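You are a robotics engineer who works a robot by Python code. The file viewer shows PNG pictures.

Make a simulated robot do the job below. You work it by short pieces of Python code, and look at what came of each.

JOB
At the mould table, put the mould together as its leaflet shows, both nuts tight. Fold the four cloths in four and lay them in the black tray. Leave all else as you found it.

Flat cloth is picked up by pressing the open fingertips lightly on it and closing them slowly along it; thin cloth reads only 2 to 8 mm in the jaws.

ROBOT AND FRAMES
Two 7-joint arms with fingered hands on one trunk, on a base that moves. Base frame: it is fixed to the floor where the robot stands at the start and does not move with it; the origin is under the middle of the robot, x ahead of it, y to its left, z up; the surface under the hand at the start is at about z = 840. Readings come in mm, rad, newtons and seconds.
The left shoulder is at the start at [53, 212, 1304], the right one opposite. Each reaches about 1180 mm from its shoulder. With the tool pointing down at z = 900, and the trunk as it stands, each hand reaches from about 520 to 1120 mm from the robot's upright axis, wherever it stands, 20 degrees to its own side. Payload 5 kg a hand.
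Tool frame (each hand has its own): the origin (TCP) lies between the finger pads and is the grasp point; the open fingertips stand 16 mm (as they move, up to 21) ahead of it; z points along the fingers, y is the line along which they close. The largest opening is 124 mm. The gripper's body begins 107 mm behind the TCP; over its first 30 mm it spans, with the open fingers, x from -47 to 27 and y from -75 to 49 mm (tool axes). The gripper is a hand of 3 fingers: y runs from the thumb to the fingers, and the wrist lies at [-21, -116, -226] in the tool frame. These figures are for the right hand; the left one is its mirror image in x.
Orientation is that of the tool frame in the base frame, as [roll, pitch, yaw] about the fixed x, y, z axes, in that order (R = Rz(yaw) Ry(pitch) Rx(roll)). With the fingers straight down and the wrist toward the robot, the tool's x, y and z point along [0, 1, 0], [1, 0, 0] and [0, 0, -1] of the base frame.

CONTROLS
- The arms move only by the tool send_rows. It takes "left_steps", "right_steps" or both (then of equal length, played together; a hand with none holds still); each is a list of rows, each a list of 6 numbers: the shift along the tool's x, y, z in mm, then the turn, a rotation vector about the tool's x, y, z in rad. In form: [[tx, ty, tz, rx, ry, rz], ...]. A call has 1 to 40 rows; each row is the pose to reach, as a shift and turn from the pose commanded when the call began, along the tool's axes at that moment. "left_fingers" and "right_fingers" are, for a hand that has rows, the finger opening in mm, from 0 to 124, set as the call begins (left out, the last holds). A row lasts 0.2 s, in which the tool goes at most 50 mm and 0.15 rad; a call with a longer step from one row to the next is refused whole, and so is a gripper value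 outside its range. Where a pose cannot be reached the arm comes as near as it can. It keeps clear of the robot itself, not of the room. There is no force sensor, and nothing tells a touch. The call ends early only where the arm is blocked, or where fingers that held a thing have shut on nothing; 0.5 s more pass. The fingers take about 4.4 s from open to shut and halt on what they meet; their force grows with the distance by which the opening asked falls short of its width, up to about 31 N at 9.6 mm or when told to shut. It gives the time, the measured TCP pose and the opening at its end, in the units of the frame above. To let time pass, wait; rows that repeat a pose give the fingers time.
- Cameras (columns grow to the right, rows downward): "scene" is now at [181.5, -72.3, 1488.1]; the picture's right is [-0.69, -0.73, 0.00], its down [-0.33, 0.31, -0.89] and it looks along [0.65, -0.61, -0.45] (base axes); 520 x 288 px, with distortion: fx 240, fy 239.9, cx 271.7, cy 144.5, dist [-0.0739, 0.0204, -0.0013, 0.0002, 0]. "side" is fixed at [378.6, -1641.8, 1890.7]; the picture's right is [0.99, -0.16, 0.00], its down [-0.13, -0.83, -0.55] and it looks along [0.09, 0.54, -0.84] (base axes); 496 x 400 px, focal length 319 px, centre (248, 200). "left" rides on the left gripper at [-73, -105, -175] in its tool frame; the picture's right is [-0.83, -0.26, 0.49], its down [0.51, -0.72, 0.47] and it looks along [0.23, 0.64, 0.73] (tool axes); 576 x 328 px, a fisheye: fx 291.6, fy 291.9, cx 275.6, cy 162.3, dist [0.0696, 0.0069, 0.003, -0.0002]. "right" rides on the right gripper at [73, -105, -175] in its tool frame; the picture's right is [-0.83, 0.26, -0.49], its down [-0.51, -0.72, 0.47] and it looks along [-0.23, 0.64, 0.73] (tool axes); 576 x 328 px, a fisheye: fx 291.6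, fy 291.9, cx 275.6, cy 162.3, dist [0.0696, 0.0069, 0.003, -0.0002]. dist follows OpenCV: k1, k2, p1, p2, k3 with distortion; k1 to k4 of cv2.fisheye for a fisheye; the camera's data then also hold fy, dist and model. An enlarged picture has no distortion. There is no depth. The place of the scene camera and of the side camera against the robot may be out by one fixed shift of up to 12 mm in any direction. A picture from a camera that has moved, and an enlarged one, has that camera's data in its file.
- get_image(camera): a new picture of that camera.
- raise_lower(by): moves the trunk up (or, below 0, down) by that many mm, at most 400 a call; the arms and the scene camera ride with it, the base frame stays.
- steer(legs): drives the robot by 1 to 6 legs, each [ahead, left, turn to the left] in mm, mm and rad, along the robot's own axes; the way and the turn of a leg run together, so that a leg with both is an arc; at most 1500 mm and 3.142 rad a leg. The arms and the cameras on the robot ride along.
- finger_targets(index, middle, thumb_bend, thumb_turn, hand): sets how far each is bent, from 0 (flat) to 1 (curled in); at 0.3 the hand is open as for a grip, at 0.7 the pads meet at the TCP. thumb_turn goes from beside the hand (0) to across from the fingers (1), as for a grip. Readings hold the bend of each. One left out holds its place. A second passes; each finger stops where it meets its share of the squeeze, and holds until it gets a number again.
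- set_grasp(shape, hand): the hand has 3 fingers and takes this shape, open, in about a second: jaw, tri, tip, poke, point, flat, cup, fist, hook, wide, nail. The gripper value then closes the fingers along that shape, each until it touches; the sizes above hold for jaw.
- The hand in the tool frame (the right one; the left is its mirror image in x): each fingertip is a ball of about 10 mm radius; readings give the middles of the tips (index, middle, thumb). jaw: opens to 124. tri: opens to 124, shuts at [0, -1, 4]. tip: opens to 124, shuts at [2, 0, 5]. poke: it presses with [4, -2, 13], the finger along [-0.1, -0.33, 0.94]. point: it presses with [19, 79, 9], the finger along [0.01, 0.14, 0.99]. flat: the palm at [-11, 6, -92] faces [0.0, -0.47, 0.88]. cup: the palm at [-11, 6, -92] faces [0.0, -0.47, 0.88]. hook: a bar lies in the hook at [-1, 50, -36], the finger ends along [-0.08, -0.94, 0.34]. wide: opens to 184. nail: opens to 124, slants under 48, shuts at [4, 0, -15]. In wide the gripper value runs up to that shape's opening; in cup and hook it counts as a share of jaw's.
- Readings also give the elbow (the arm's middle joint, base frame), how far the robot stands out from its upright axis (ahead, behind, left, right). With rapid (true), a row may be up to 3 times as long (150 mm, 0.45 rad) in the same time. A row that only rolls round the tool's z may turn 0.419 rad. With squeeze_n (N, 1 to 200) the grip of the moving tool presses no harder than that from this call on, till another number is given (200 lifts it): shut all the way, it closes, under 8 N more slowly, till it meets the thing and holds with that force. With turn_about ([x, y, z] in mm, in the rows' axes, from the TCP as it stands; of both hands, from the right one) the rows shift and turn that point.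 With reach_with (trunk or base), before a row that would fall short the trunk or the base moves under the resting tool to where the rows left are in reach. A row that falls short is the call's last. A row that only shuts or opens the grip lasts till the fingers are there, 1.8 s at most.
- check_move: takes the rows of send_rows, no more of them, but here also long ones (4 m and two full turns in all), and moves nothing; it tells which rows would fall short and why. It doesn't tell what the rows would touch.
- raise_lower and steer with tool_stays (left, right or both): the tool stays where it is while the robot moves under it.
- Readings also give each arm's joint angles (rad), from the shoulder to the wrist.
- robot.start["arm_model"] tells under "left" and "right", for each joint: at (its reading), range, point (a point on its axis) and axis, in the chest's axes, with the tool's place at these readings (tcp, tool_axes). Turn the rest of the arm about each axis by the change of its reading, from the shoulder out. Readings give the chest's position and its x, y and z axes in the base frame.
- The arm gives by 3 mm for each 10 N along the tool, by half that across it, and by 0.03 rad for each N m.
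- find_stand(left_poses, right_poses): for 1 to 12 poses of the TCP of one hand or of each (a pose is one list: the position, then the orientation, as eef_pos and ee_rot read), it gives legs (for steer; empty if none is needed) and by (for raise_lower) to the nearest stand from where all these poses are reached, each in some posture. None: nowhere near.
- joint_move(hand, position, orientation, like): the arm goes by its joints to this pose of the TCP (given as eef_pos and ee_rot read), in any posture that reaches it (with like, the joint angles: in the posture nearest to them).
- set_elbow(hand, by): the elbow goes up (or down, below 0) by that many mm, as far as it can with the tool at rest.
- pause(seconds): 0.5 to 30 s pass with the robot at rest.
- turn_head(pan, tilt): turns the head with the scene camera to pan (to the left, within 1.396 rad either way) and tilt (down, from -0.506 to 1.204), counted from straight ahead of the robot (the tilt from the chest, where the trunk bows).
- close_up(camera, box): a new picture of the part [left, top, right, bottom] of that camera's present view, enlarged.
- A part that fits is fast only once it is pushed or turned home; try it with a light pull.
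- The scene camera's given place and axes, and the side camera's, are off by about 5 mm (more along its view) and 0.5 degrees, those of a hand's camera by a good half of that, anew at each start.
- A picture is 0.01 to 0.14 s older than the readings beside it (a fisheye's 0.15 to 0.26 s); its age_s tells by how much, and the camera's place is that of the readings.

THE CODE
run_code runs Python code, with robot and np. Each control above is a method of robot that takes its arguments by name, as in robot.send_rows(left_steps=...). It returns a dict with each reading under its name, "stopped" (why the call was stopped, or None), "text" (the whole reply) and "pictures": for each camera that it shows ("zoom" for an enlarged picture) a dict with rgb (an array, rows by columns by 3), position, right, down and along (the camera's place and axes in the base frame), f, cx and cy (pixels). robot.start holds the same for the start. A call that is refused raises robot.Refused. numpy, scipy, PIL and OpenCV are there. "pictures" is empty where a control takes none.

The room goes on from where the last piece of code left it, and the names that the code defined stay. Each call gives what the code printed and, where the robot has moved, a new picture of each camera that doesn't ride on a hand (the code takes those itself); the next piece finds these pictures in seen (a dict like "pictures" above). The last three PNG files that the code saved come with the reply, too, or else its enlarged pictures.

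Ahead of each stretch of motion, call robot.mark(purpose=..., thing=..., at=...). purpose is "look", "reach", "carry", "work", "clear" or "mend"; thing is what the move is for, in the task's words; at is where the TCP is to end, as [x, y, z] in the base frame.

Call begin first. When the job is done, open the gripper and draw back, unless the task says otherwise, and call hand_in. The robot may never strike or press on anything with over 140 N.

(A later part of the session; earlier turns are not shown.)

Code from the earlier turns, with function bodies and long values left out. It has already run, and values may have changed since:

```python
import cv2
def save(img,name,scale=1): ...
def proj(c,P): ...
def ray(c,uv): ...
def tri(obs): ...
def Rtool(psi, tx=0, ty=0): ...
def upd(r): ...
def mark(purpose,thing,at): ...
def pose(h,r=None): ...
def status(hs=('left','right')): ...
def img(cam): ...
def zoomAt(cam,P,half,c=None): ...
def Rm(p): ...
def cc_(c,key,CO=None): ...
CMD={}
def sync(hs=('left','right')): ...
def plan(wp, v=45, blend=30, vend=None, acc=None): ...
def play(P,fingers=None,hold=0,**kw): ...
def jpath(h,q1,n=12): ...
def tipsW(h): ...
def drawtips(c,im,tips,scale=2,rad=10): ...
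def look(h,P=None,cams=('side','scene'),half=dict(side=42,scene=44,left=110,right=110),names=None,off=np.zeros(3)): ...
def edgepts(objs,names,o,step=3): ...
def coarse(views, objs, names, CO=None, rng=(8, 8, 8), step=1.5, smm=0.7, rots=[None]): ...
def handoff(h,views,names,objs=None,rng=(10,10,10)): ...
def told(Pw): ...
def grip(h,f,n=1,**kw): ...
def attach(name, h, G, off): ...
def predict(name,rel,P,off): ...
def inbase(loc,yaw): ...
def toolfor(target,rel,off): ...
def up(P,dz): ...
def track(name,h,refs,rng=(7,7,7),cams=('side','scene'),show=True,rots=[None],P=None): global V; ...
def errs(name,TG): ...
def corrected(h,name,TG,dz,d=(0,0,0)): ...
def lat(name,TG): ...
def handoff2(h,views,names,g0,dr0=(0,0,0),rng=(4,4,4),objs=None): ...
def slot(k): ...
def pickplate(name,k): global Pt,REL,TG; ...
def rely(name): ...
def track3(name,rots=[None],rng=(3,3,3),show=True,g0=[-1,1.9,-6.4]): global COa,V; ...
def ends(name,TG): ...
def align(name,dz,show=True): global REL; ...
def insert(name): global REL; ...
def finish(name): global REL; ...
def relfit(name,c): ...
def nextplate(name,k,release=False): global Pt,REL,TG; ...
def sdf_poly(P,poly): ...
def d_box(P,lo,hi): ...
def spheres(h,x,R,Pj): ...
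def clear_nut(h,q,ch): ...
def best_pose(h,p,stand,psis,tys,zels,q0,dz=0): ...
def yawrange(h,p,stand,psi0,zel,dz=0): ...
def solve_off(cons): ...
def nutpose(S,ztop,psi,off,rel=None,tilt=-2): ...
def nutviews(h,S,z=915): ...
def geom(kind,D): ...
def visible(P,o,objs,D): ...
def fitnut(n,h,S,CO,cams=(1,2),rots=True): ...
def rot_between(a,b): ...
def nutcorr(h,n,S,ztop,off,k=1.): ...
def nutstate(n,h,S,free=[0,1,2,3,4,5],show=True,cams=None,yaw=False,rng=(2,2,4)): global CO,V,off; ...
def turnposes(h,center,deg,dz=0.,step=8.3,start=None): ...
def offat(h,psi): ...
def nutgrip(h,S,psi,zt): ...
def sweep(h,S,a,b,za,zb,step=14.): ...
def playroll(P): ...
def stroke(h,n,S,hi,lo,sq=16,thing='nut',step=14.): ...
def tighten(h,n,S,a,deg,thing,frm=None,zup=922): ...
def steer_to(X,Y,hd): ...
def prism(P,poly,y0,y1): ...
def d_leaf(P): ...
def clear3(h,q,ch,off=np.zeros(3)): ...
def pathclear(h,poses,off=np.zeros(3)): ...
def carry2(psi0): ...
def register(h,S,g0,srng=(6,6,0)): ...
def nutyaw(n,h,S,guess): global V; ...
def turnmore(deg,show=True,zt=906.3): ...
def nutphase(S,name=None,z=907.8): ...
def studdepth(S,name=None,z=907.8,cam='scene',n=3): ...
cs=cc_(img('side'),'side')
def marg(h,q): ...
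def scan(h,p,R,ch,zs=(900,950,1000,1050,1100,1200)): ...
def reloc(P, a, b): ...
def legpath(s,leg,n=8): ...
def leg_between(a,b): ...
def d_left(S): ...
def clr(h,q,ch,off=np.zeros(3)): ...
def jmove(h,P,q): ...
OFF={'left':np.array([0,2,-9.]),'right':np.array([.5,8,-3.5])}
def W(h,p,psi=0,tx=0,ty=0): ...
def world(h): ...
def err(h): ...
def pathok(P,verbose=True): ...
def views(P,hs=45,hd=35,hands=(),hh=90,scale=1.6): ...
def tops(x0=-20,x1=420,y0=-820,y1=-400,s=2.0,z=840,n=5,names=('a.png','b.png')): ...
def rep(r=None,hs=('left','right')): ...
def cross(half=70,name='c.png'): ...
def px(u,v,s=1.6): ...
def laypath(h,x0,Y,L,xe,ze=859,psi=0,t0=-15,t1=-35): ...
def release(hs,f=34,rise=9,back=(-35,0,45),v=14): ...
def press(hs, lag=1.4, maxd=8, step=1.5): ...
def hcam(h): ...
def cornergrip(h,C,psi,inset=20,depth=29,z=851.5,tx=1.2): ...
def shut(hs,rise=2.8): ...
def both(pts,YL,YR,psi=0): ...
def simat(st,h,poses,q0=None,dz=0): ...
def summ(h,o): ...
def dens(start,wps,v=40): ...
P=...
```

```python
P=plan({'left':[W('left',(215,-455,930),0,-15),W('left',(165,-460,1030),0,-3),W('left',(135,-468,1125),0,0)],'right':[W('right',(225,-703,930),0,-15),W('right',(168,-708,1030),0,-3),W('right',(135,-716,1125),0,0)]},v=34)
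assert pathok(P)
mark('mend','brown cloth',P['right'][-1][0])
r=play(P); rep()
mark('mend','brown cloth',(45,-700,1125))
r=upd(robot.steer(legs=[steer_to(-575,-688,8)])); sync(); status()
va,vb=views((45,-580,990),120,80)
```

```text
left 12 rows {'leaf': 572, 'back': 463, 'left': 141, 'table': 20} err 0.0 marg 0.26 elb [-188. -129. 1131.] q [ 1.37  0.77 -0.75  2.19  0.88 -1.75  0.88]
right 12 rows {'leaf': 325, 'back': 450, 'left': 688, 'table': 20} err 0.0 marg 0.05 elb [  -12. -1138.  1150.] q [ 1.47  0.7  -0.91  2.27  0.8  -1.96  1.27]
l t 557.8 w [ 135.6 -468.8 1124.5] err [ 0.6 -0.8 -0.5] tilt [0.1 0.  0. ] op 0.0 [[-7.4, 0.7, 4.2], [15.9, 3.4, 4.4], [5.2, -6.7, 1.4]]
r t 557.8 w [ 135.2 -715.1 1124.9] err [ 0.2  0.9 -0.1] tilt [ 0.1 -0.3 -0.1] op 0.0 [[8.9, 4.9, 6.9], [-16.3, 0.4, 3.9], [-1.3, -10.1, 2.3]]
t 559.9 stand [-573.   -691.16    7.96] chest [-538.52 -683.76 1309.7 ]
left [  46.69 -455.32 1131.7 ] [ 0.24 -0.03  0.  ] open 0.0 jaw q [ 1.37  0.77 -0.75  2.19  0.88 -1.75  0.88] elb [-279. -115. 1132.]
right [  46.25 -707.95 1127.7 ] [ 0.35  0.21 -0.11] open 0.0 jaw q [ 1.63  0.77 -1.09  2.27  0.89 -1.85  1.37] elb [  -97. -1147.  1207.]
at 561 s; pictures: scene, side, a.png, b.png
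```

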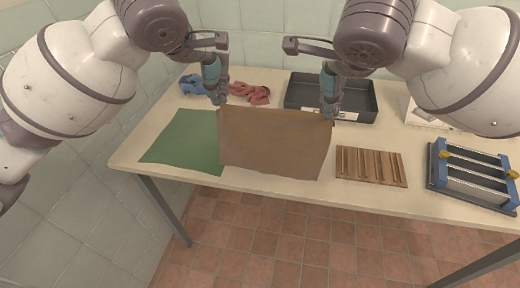

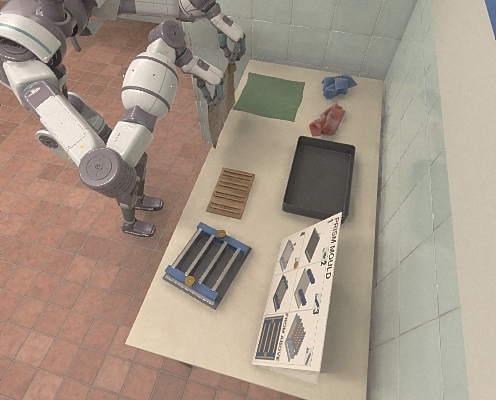

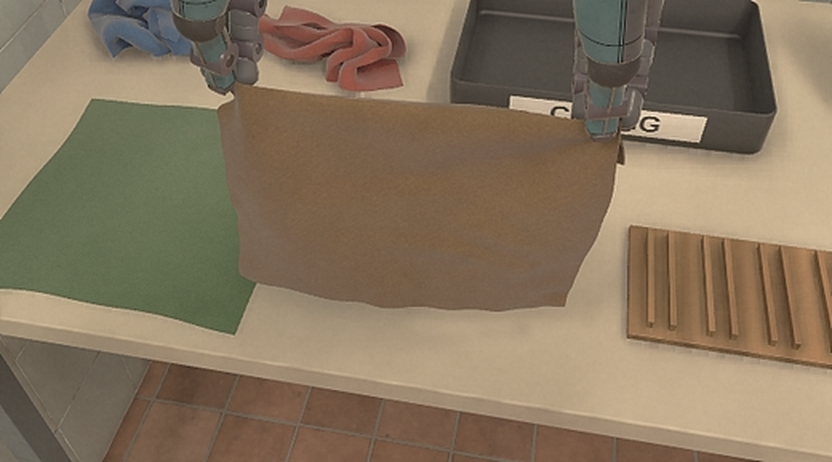

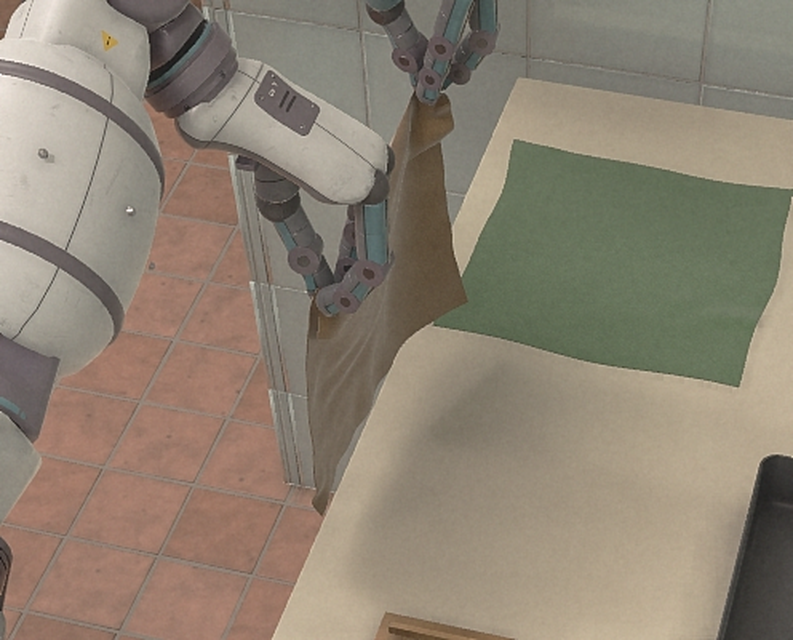

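```python
print('bl',tri([(va,px(239,275)),(vb,px(467,302))])); print('br',tri([(va,px(565,306)),(vb,px(322,514))]))
P=plan(both([(-45,1085,0),(-45,1020,0),(10,985,0),(110,915,5),(195,866,12)],-470,-719),v=26,blend=25,vend=8)
print(pathok(P))
```

```text
bl (array([  57.77, -412.98,  879.17]), array([3.55, 3.55]))
br (array([  33.38, -718.72,  917.03]), array([19.64, 19.64]))
left 20 rows {'leaf': 552, 'back': 461, 'left': 107, 'table': 35} err 0.0 marg 0.09 elb [-236. -208. 1053.] q [ 1.27  0.53 -0.96  1.56  0.73 -1.42  0.65]
right 20 rows {'leaf': 308, 'back': 461, 'left': 687, 'table': 35} err 0.1 marg 0.01 elb [ -110. -1122.  1122.] q [ 1.42  0.7  -1.26  1.7   0.8  -1.38  1.11]
True
at 565 s; pictures: scene, side
```

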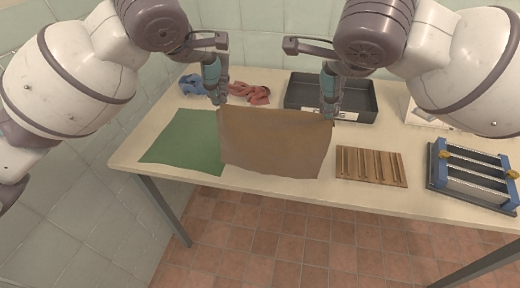

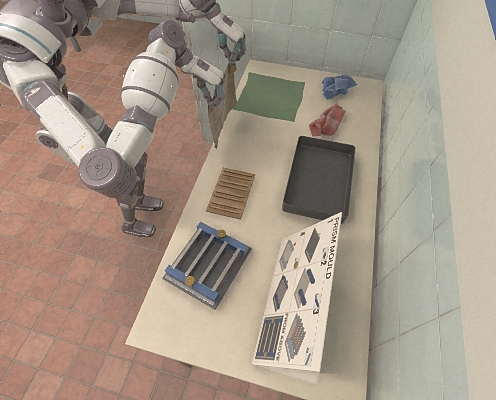

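```python
P=plan(both([(-28,1100,3),(-30,1040,3),(20,990,3),(110,920,8),(190,868,12)],-478,-727),v=24,blend=25,vend=8)
assert pathok(P)
mark('mend','brown cloth',P['right'][-1][0])
r=play(P); rep()
TT=tops(-100,300,-820,-400,2.2); save(zoomAt('side',np.array([80,-600,850.]),55,cs)['rgb'],'c.png',1.6)
```

```text
left 20 rows {'leaf': 546, 'back': 466, 'left': 122, 'table': 37} err 0.0 marg 0.15 elb [-236. -209. 1052.] q [ 1.27  0.53 -0.96  1.58  0.72 -1.43  0.67]
right 20 rows {'leaf': 303, 'back': 466, 'left': 688, 'table': 37} err 0.0 marg 0.06 elb [ -116. -1129.  1119.] q [ 1.41  0.72 -1.24  1.72  0.79 -1.39  1.11]
l t 572.4 w [ 188.5 -478.1  868.4] err [-1.5 -0.1  0.4] tilt [-0.1 12.1  0. ] op 0.0 [[-7.4, 0.7, 4.2], [15.9, 3.4, 4.4], [5.2, -6.7, 1.4]]
r t 572.4 w [ 189.  -727.1  868.6] err [-1.  -0.1  0.6] tilt [ 0.3 11.9 -0.2] op 0.0 [[8.9, 4.9, 6.9], [-16.3, 0.4, 3.9], [-1.3, -10.1, 2.3]]
at 582 s; pictures: scene, side, a.png, b.png, c.png
```

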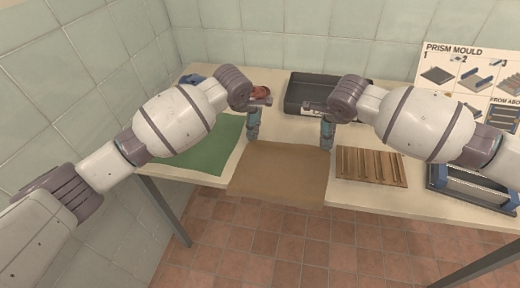

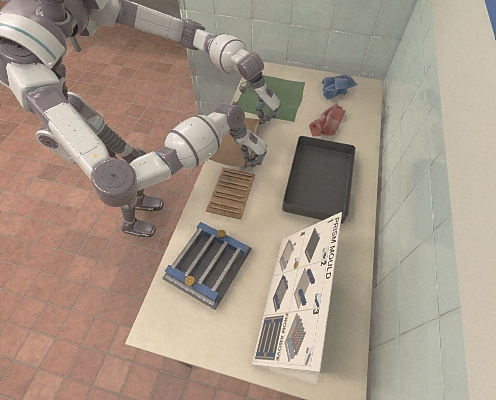

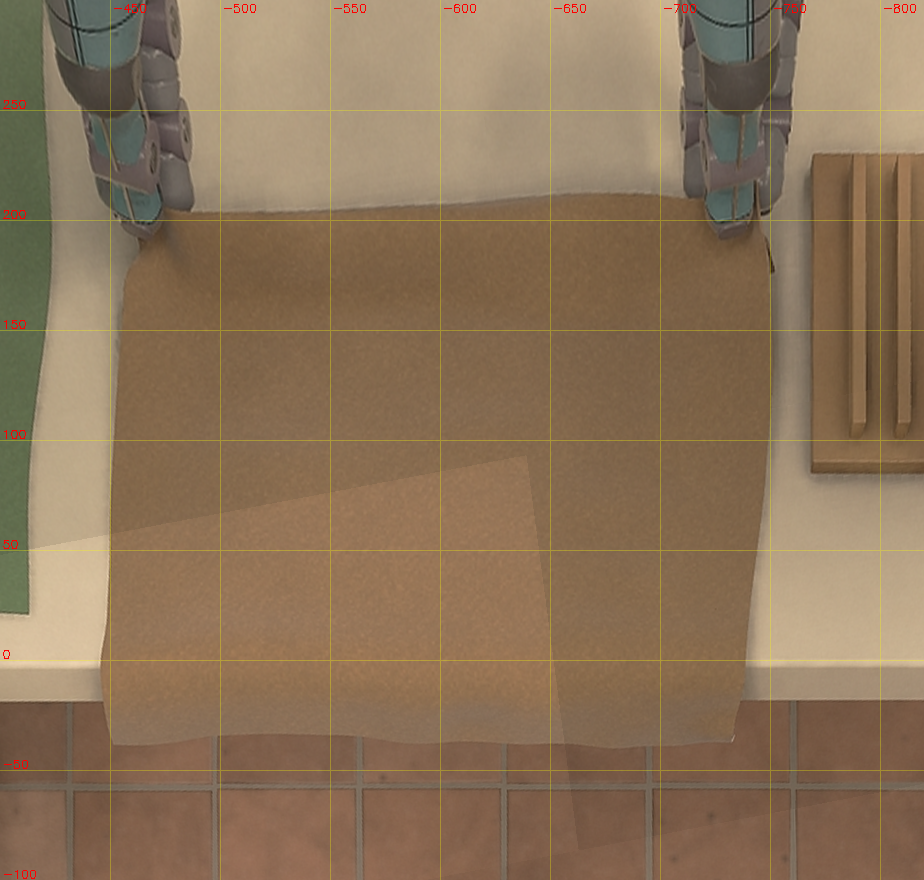

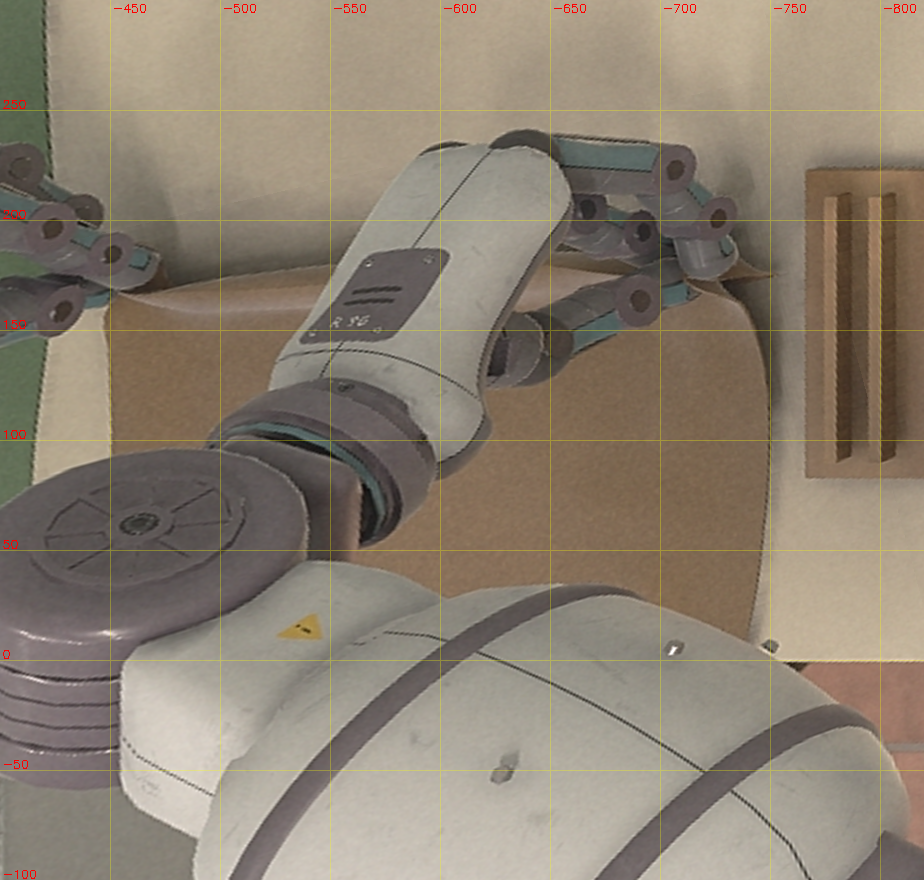

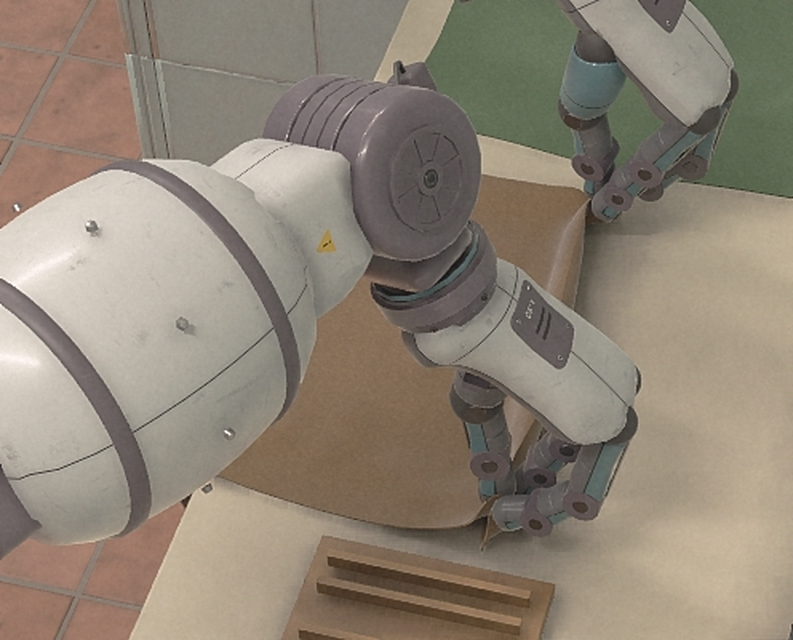

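```python
r=play(plan(both([(198,862,10)],-478,-727),v=6))
mark('clear','brown cloth',CMD['right'][0]+[5,0,60])
r=play({h:[up(CMD[h],k) for k in (1,2,4)] for h in OFF},{'left':34,'right':34})
P=plan(both([(196,915,5),(120,945,-15),(-50,925,-45),(-85,880,-58)],-470,-718),v=45,blend=30,vend=10)
assert pathok(P)
mark('reach','brown cloth',P['right'][-1][0])
r=play(P,{'left':60,'right':60}); rep()
cl=hcam('left'); cr=hcam('right'); save(np.hstack([cl['rgb'],cr['rgb']]),'c.png',1.3)
va,vb=views((40,-600,840),90,60)
```

```text
left 12 rows {'leaf': 549, 'back': 461, 'left': 114, 'table': 54} err 0.0 marg 0.1 elb [-597. -103.  999.] q [ 0.32  0.95 -0.94  2.29 -1.3  -0.99  1.79]
right 12 rows {'leaf': 307, 'back': 461, 'left': 703, 'table': 54} err 0.0 marg 0.09 elb [ -222. -1161.  1013.] q [ 1.06  0.76 -1.89  2.28 -1.14 -1.89  1.72]
l t 590.1 w [ -85.9 -469.9  880.8] err [-0.9  0.1  0.8] tilt [ -0.2 -58.   -0. ] op 57.8 [[-8.1, 40.1, 5.7], [15.7, 40.2, 5.3], [0.0, -41.0, 4.1]]
r t 590.1 w [ -86.  -717.8  880.6] err [-1.   0.2  0.6] tilt [ -0.  -58.1  -0. ] op 59.6 [[9.5, 38.6, 5.0], [-15.5, 40.4, 4.8], [0.7, -41.2, 4.2]]
at 590 s; pictures: scene, side, c.png, a.png, b.png
```

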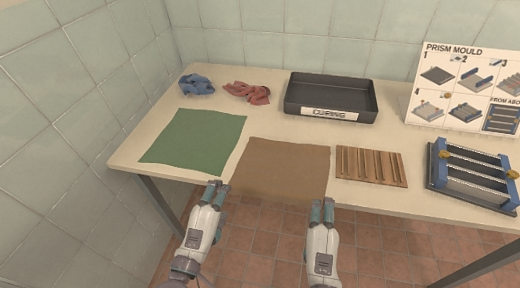

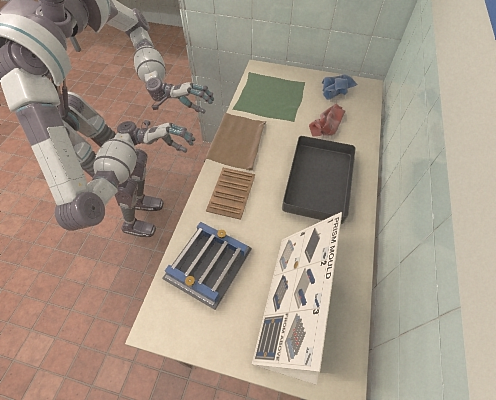

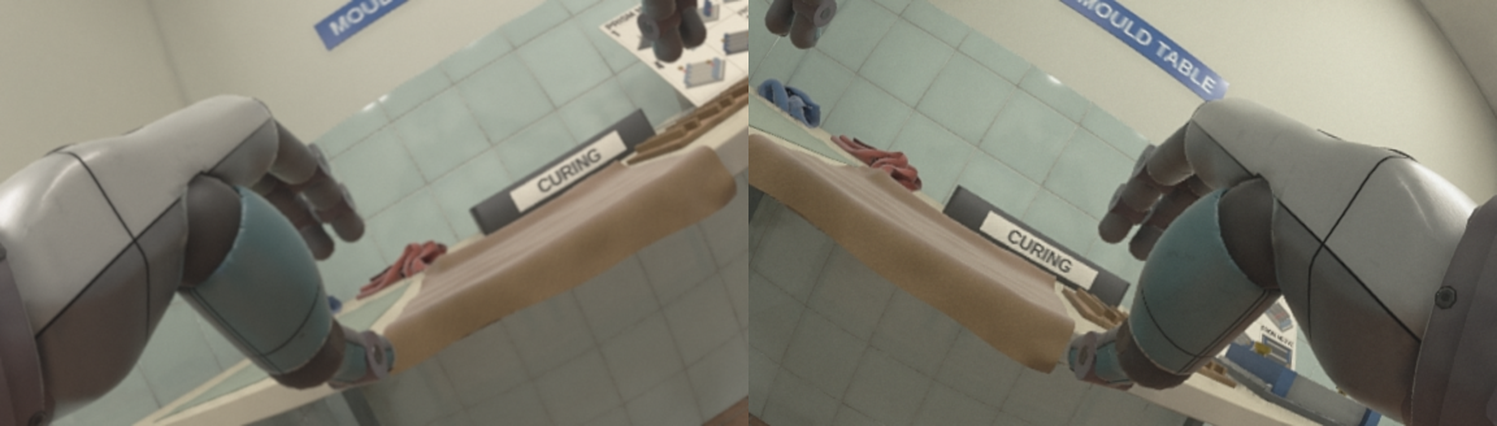

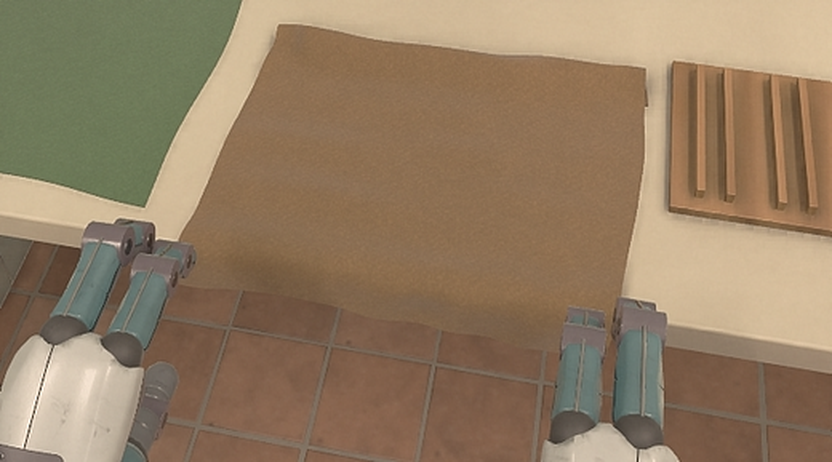

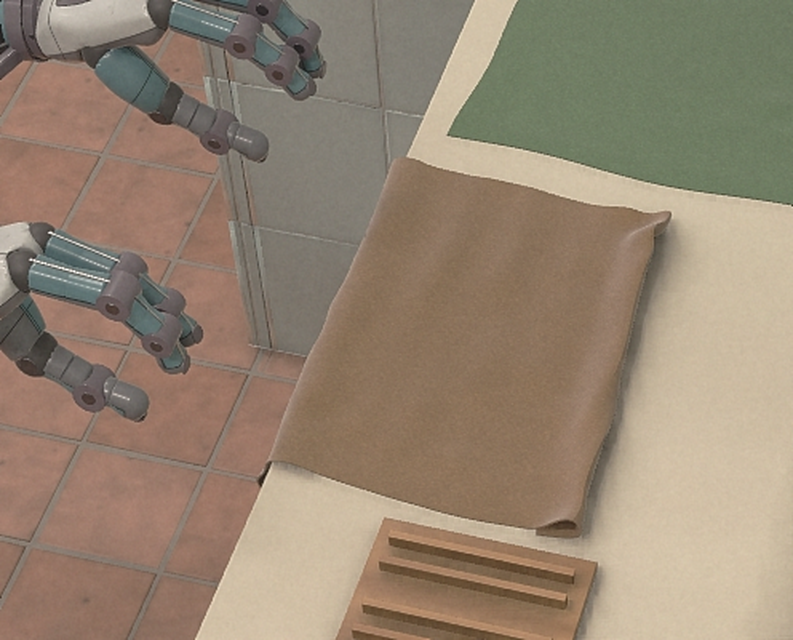

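```python
def hz(h,P,half):
    c=img(h); z=zoomAt(h,np.array(P,float)-OFF[h],half,c); return dict(z,position=z['position']+OFF[h])
PLc=(-10,-450,820); PRc=(-10,-735,820)
Z1=hz('left',PRc,50); Z2=hz('right',PRc,50); Z3=hz('right',(-10,-470,820),50); Z4=hz('left',PLc,50)
def wire(c,segs,col=(255,0,0)):
    im=c['rgb'].copy()
    for a,b in segs:
        uv=proj(c,np.linspace(a,b,40))
        for u,v in uv:
            if 0<=u<im.shape[1] and 0<=v<im.shape[0]: cv2.circle(im,(int(round(u)),int(round(v))),1,col,-1)
    return im
E=[((0,-400,838),(0,-800,838)),((0,-400,810),(0,-800,810))]
save(np.hstack([wire(Z1,E),wire(Z2,E)]),'a.png',1.25); save(np.hstack([wire(Z3,E),wire(Z4,E)]),'b.png',1.25)
Z5=cc_(zoomAt('side',np.array(PRc,float),14,cs),'side'); Z6=cc_(zoomAt('scene',np.array([-10,-590,820.]),60,cc_(img('scene'),'scene')),'scene')
save(np.hstack([wire(Z5,E),cv2.copyMakeBorder(wire(Z6,E),0,112,0,0,0)]),'c.png',1.5)
```

```text
Traceback (most recent call last):
  File "code166", line 15, in <module>
    save(np.hstack([wire(Z5,E),cv2.copyMakeBorder(wire(Z6,E),0,112,0,0,0)]),'c.png',1.5)
         ~~~~~~~~~^^^^^^^^^^^^^^^^^^^^^^^^^^^^^^^^^^^^^^^^^^^^^^^^^^^^^^^^^
ValueError: all the input array dimensions except for the concatenation axis must match exactly, but along dimension 0, the array at index 0 has size 400 and the array at index 1 has size 401
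at 590 s; pictures: a.png, b.png
```

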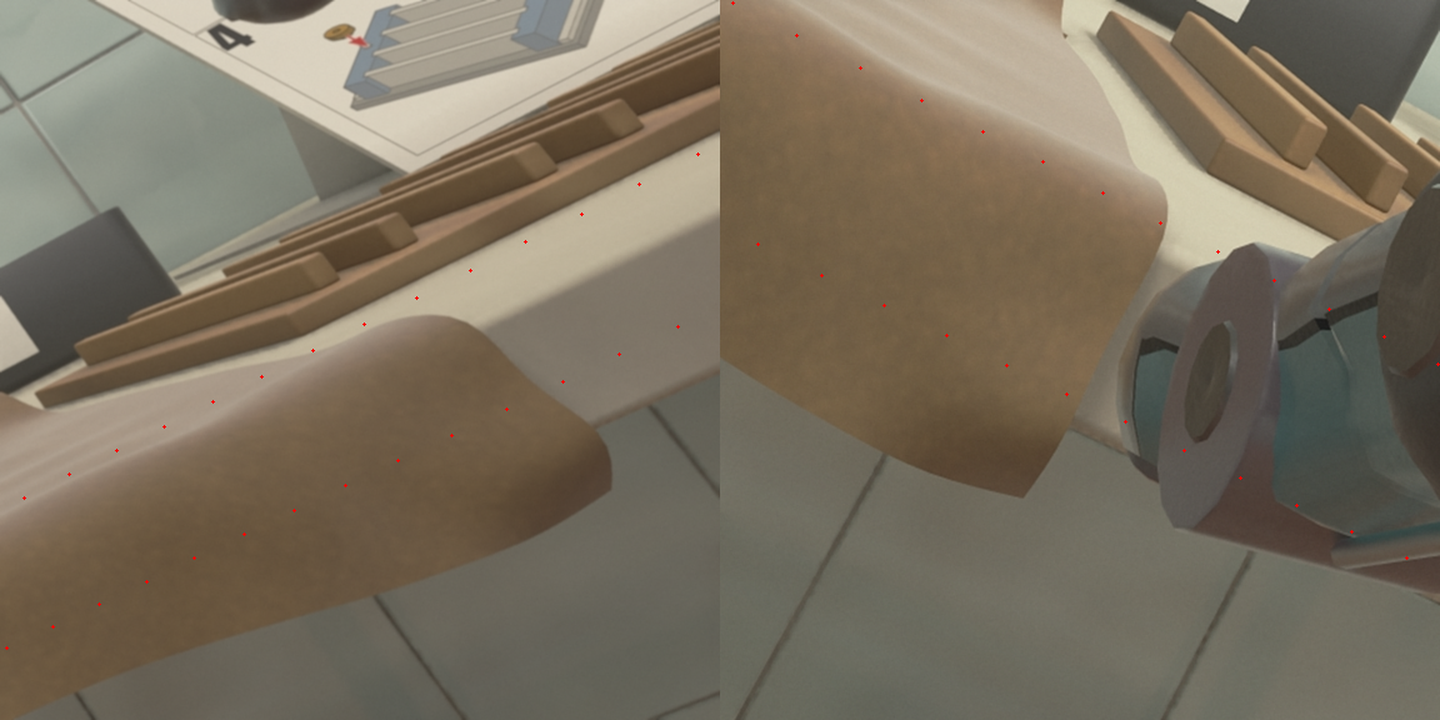

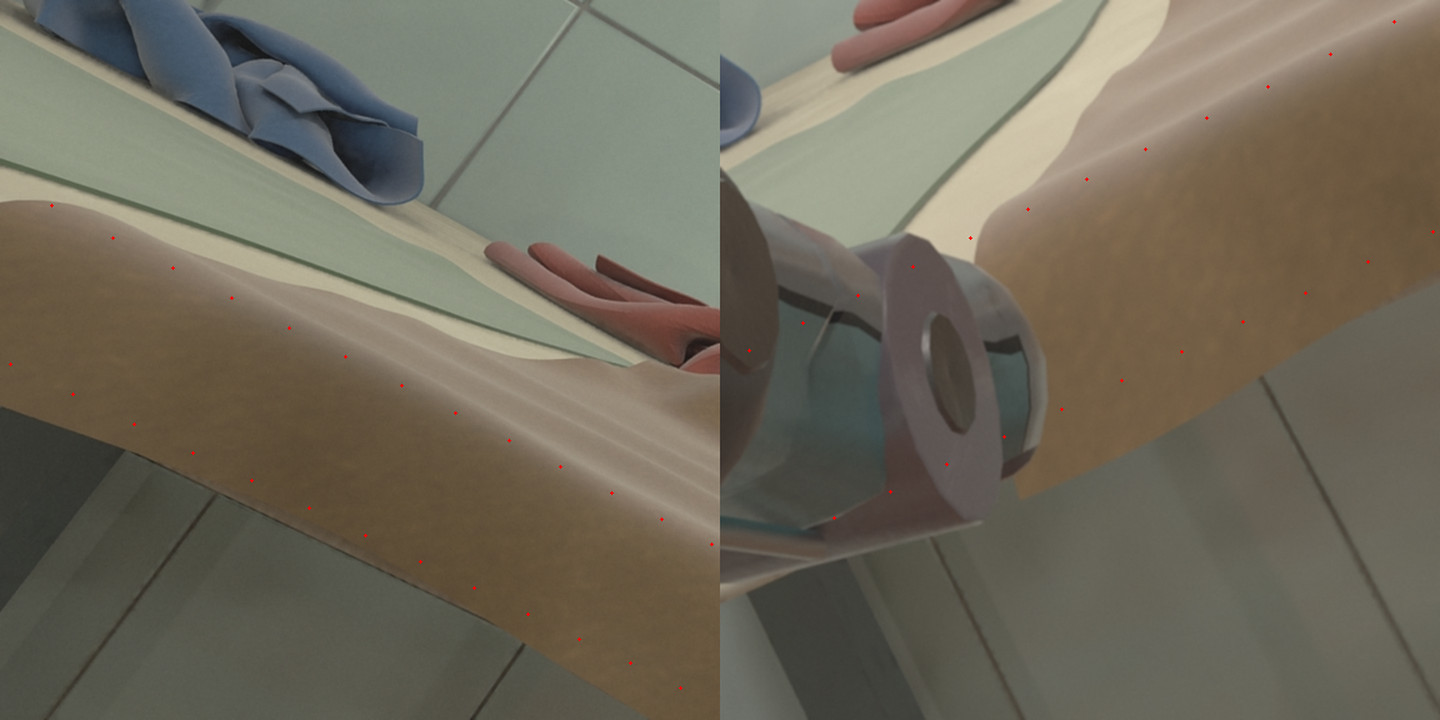

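```python
def tipcheck(hs=('left','right'),hs_=22,hd=17):
    out={}
    c0=cc_(img('scene'),'scene')
    for h,nm in zip(hs,'ab'):
        P=world(h); a=cc_(zoomAt('scene',P,hs_,c0),'scene'); b=cc_(zoomAt('side',P,hd,cs),'side'); ims=[]
        for c in (a,b):
            im=cv2.resize(c['rgb'],None,fx=1.5,fy=1.5,interpolation=cv2.INTER_CUBIC); im=drawtips(c,im,[t+OFF[h] for t in tipsW(h)],1.5,9.5)
            for p,q in E:
                for u,v in (proj(c,np.linspace(p,q,80))+.5)*1.5-.5:
                    if 0<=u<im.shape[1] and 0<=v<im.shape[0]: cv2.circle(im,(int(u),int(v)),1,(255,0,0),-1)
            ims.append(cv2.copyMakeBorder(im,0,620-im.shape[0],0,0,0))
        save(np.hstack(ims),nm+'.png'); out[h]=(a,b)
    return out
TC=tipcheck(hs_=40,hd=26)
print('right corner',tri([(Z1,px(611,490,1.25)),(Z2,px(1023-720,497,1.25))]))
```

```text
right corner (array([  -7.93, -737.68,  793.18]), array([3.37, 3.37]))
at 590 s; pictures: a.png, b.png
```

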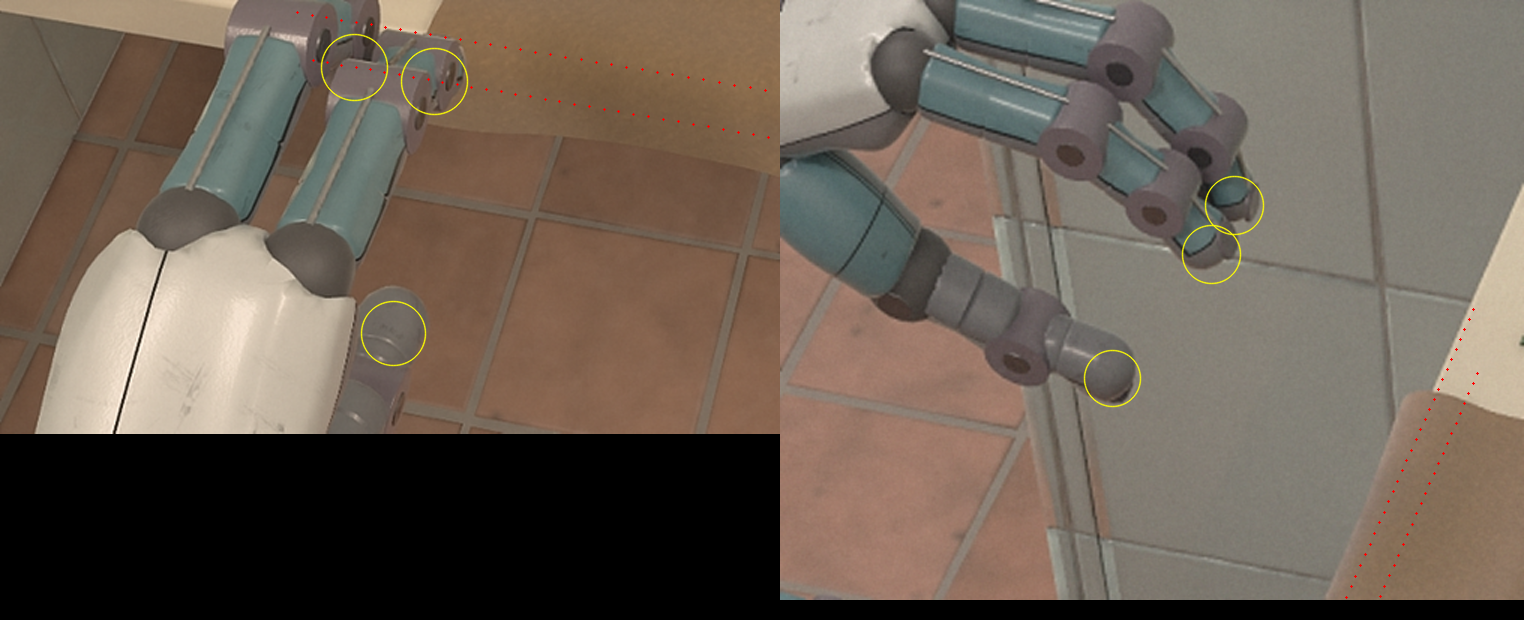

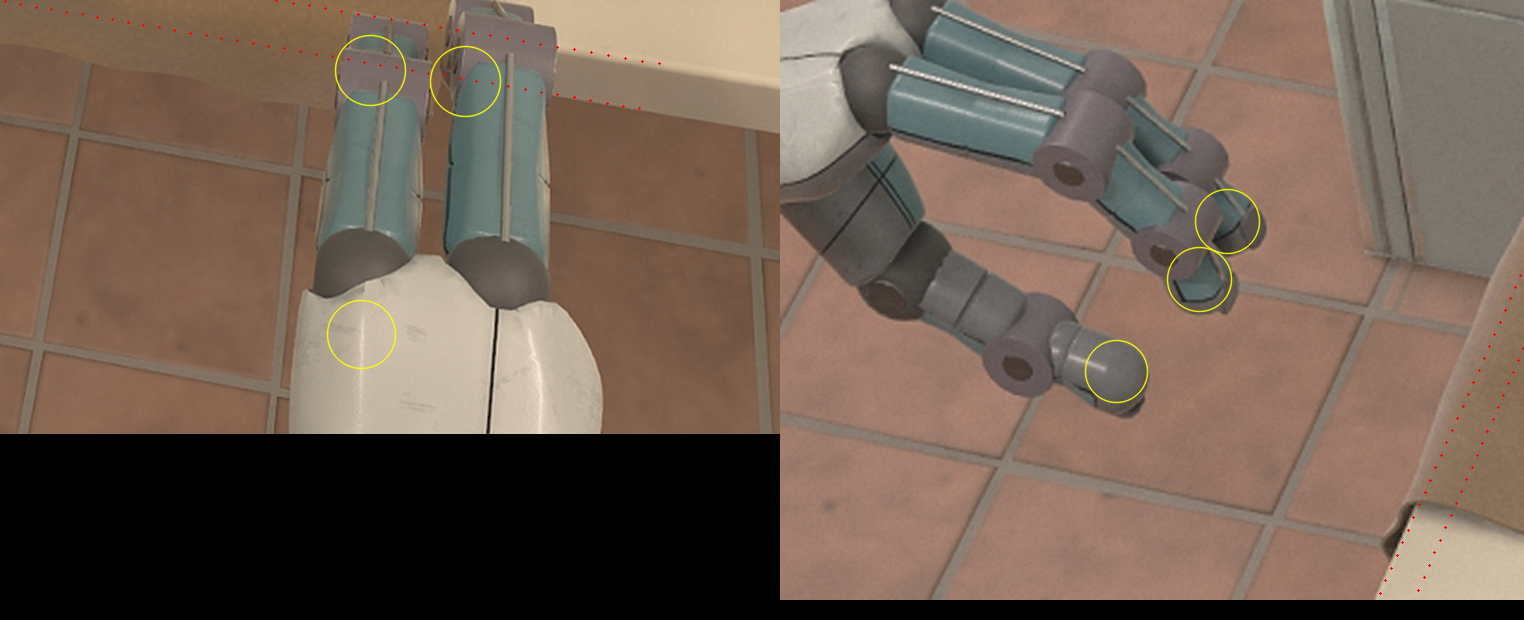

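```python
OFFV={'left':np.array([0,2,-7.7]),'right':np.array([.5,8,-3.5])}
OFFT={'left':np.array([-1,2,-3.]),'right':np.array([1,8,-1.])}
def WT(h,p,psi=0,tx=0,ty=0):
    k=np.clip(-tx/58,0,1); return (np.array(p,float)-(OFFV[h]*(1-k)+OFFT[h]*k),Rtool(psi,tx,ty))
Z4c=dict(Z4,position=Z4['position']-OFF['left']+OFFT['left']); Z1c=dict(Z1,position=Z1['position']-OFF['left']+OFFT['left']); Z2c=dict(Z2,position=Z2['position']-OFF['right']+OFFT['right'])
print('left corner',tri([(Z4c,px(1018-720,498,1.25)),(TC['left'][0],px(424,127,1.5))]))
print('right corner',tri([(Z1c,px(611,490,1.25)),(Z2c,px(1023-720,497,1.25))]), tri([(Z1c,px(611,490,1.25)),(Z2c,px(1023-720,497,1.25)),(TC['right'][1],px(1392-780,559,1.5))]))
for Z,uv in ((Z4c,(1262-720,376)),(Z4c,(930-720,537)),(Z2c,(1075-720,430)),(Z1c,(650,404))):
    d=ray(Z,px(*uv,1.25))[0]; c=Z['position']; print('on face',(c+d*(-2.5-c[0])/d[0]).round(1))
def thumbpose(h,p,op,tx,psi=0):
    R=Rtool(psi,tx,0); return WT(h,np.array(p,float)-R@[0,-(op/2+11),3.5],psi,tx)
for tx in (-60,-66,-72):
    P=plan({h:[thumbpose(h,(-45,Y,780),70,tx),thumbpose(h,(10,Y,780),70,tx),thumbpose(h,(-20,Y,828),70,tx)] for h,Y in (('left',-470),('right',-717))},v=30)
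    print(tx,pathok(P))
```

```text
left corner (array([ -19.29, -440.45,  810.87]), array([4.86, 4.86]))
right corner (array([ -10.56, -736.64,  797.53]), array([2.52, 2.52])) (array([ -15.96, -733.39,  799.6 ]), array([2.84, 2.64, 1.14]))
on face [  -2.5 -470.8  807.2]
on face [  -2.5 -413.3  806.6]
on face [  -2.5 -741.3  809.2]
on face [  -2.5 -756.5  804. ]
left 9 rows {'leaf': 651, 'back': 708, 'left': 188, 'table': 13} err 0.0 marg 0.26 elb [-545. -129.  967.] q [ 0.46  0.84 -0.93  2.12 -1.27 -0.91  1.82]
right 9 rows {'leaf': 462, 'back': 710, 'left': 702, 'table': 15} err 0.0 marg 0.26 elb [ -247. -1173.  1002.] q [ 0.96  0.79 -1.63  2.15 -1.11 -1.66  1.77]
-60 True
left 9 rows {'leaf': 657, 'back': 718, 'left': 197, 'table': 13} err 0.0 marg 0.26 elb [-551. -135.  960.] q [ 0.44  0.83 -0.94  2.07 -1.46 -0.94  1.95]
right 9 rows {'leaf': 470, 'back': 720, 'left': 702, 'table': 15} err 0.0 marg 0.25 elb [ -250. -1168.   995.] q [ 0.95  0.77 -1.65  2.1  -1.23 -1.69  1.8 ]
-66 True
left 9 rows {'leaf': 663, 'back': 729, 'left': 201, 'table': 18} err 0.0 marg 0.27 elb [-553. -142.  954.] q [ 0.43  0.81 -0.96  2.02 -1.62 -0.99  2.07]
right 9 rows {'leaf': 479, 'back': 731, 'left': 702, 'table': 20} err 0.0 marg 0.25 elb [ -251. -1162.   988.] q [ 0.94  0.76 -1.67  2.04 -1.35 -1.72  1.82]
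-72 True
at 590 s; pictures: scene, side
```

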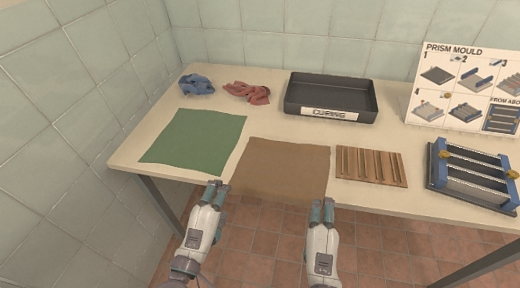

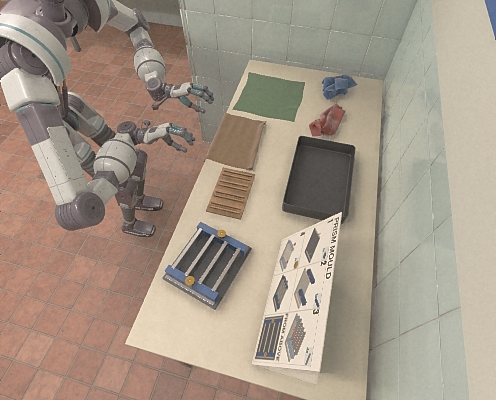

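```python
OFF['left']=OFFT['left'].copy(); OFF['right']=OFFT['right'].copy()
def W(h,p,psi=0,tx=0,ty=0): return WT(h,p,psi,tx,ty)
def offR(h,R):
    k=np.clip(np.degrees(np.arcsin(np.clip(R[2,1],-1,1)))/58,0,1); return OFFV[h]*(1-k)+OFFT[h]*k
def world(h): p,R=pose(h); return p+offR(h,R)
_upd=upd
def upd(r):
    _upd(r)
    for h in OFF: OFF[h]=offR(h,pose(h)[1])
    return r
TX=-76; OP=56
YL,YR=-464,-713
A=plan({'left':[thumbpose('left',(x,YL,z),OP,TX) for x,z in [(-60,792),(-8,790)]],'right':[thumbpose('right',(x,YR,z),OP,TX) for x,z in [(-60,782),(4,779)]]},v=30,blend=15,vend=6)
assert pathok(A)
mark('reach','brown cloth',A['right'][-1][0])
r=play(A,{'left':OP,'right':OP}); assert not r['stopped']; rep()
B=plan({'left':[thumbpose('left',(x,YL,z),OP,TX) for x,z in [(-11,797),(-17,804),(-27,815),(-33,830)]],'right':[thumbpose('right',(x,YR,z),OP,TX) for x,z in [(1,791),(-16,803),(-26,817),(-28,830)]]},v=8,blend=4,vend=4)
r=play(B); rep()
def edgeviews(PL,PR,half=60):
    a=hz('left',PR,half); b=hz('right',PL,half); save(np.hstack([b['rgb'],a['rgb']]),'a.png',1.2)
    save(np.hstack([hz('left',PL,half)['rgb'],hz('right',PR,half)['rgb']]),'b.png',1.2)
    save(np.hstack([zoomAt('side',np.array(p,float),20,cs)['rgb'] for p in (PL,PR)]),'c.png',1.5)
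edgeviews((-20,YL,835),(-20,YR,835))
```

```text
left 8 rows {'leaf': 677, 'back': 744, 'left': 202, 'table': 999} err 0.0 marg 0.26 elb [-544. -159.  938.] q [ 0.45  0.76 -0.99  1.85 -1.79 -1.06  2.23]
right 8 rows {'leaf': 481, 'back': 732, 'left': 698, 'table': 6} err 0.0 marg 0.21 elb [ -251. -1135.   967.] q [ 0.92  0.69 -1.69  1.84 -1.41 -1.74  1.95]
l t 592.2 w [  -2.9 -463.7  828.6] err [-0.9  0.3 -0.1] tilt [  0.1 -76.1   0. ] op 56.6 [[-8.3, 38.1, 4.6], [15.4, 37.6, 4.7], [-0.2, -39.1, 4.0]]
r t 592.2 w [  10.1 -713.5  818.2] err [ 0.1 -0.5  0.5] tilt [  0.1 -75.9   0.1] op 55.9 [[9.0, 37.3, 4.8], [-15.4, 38.2, 4.7], [0.0, -38.9, 3.5]]
l t 594.5 w [ -27.3 -464.   868.8] err [-0.3 -0.   0.1] tilt [  0.1 -76.1   0. ] op 56.6 [[-8.3, 38.1, 4.6], [15.4, 37.6, 4.7], [-0.2, -39.1, 4.0]]
r t 594.5 w [ -22.5 -712.6  869.1] err [-0.5  0.4  0.4] tilt [ -0.  -75.8   0.1] op 55.9 [[9.0, 37.3, 4.8], [-15.4, 38.2, 4.7], [0.0, -38.9, 3.5]]
at 595 s; pictures: scene, side, a.png, b.png, c.png
```

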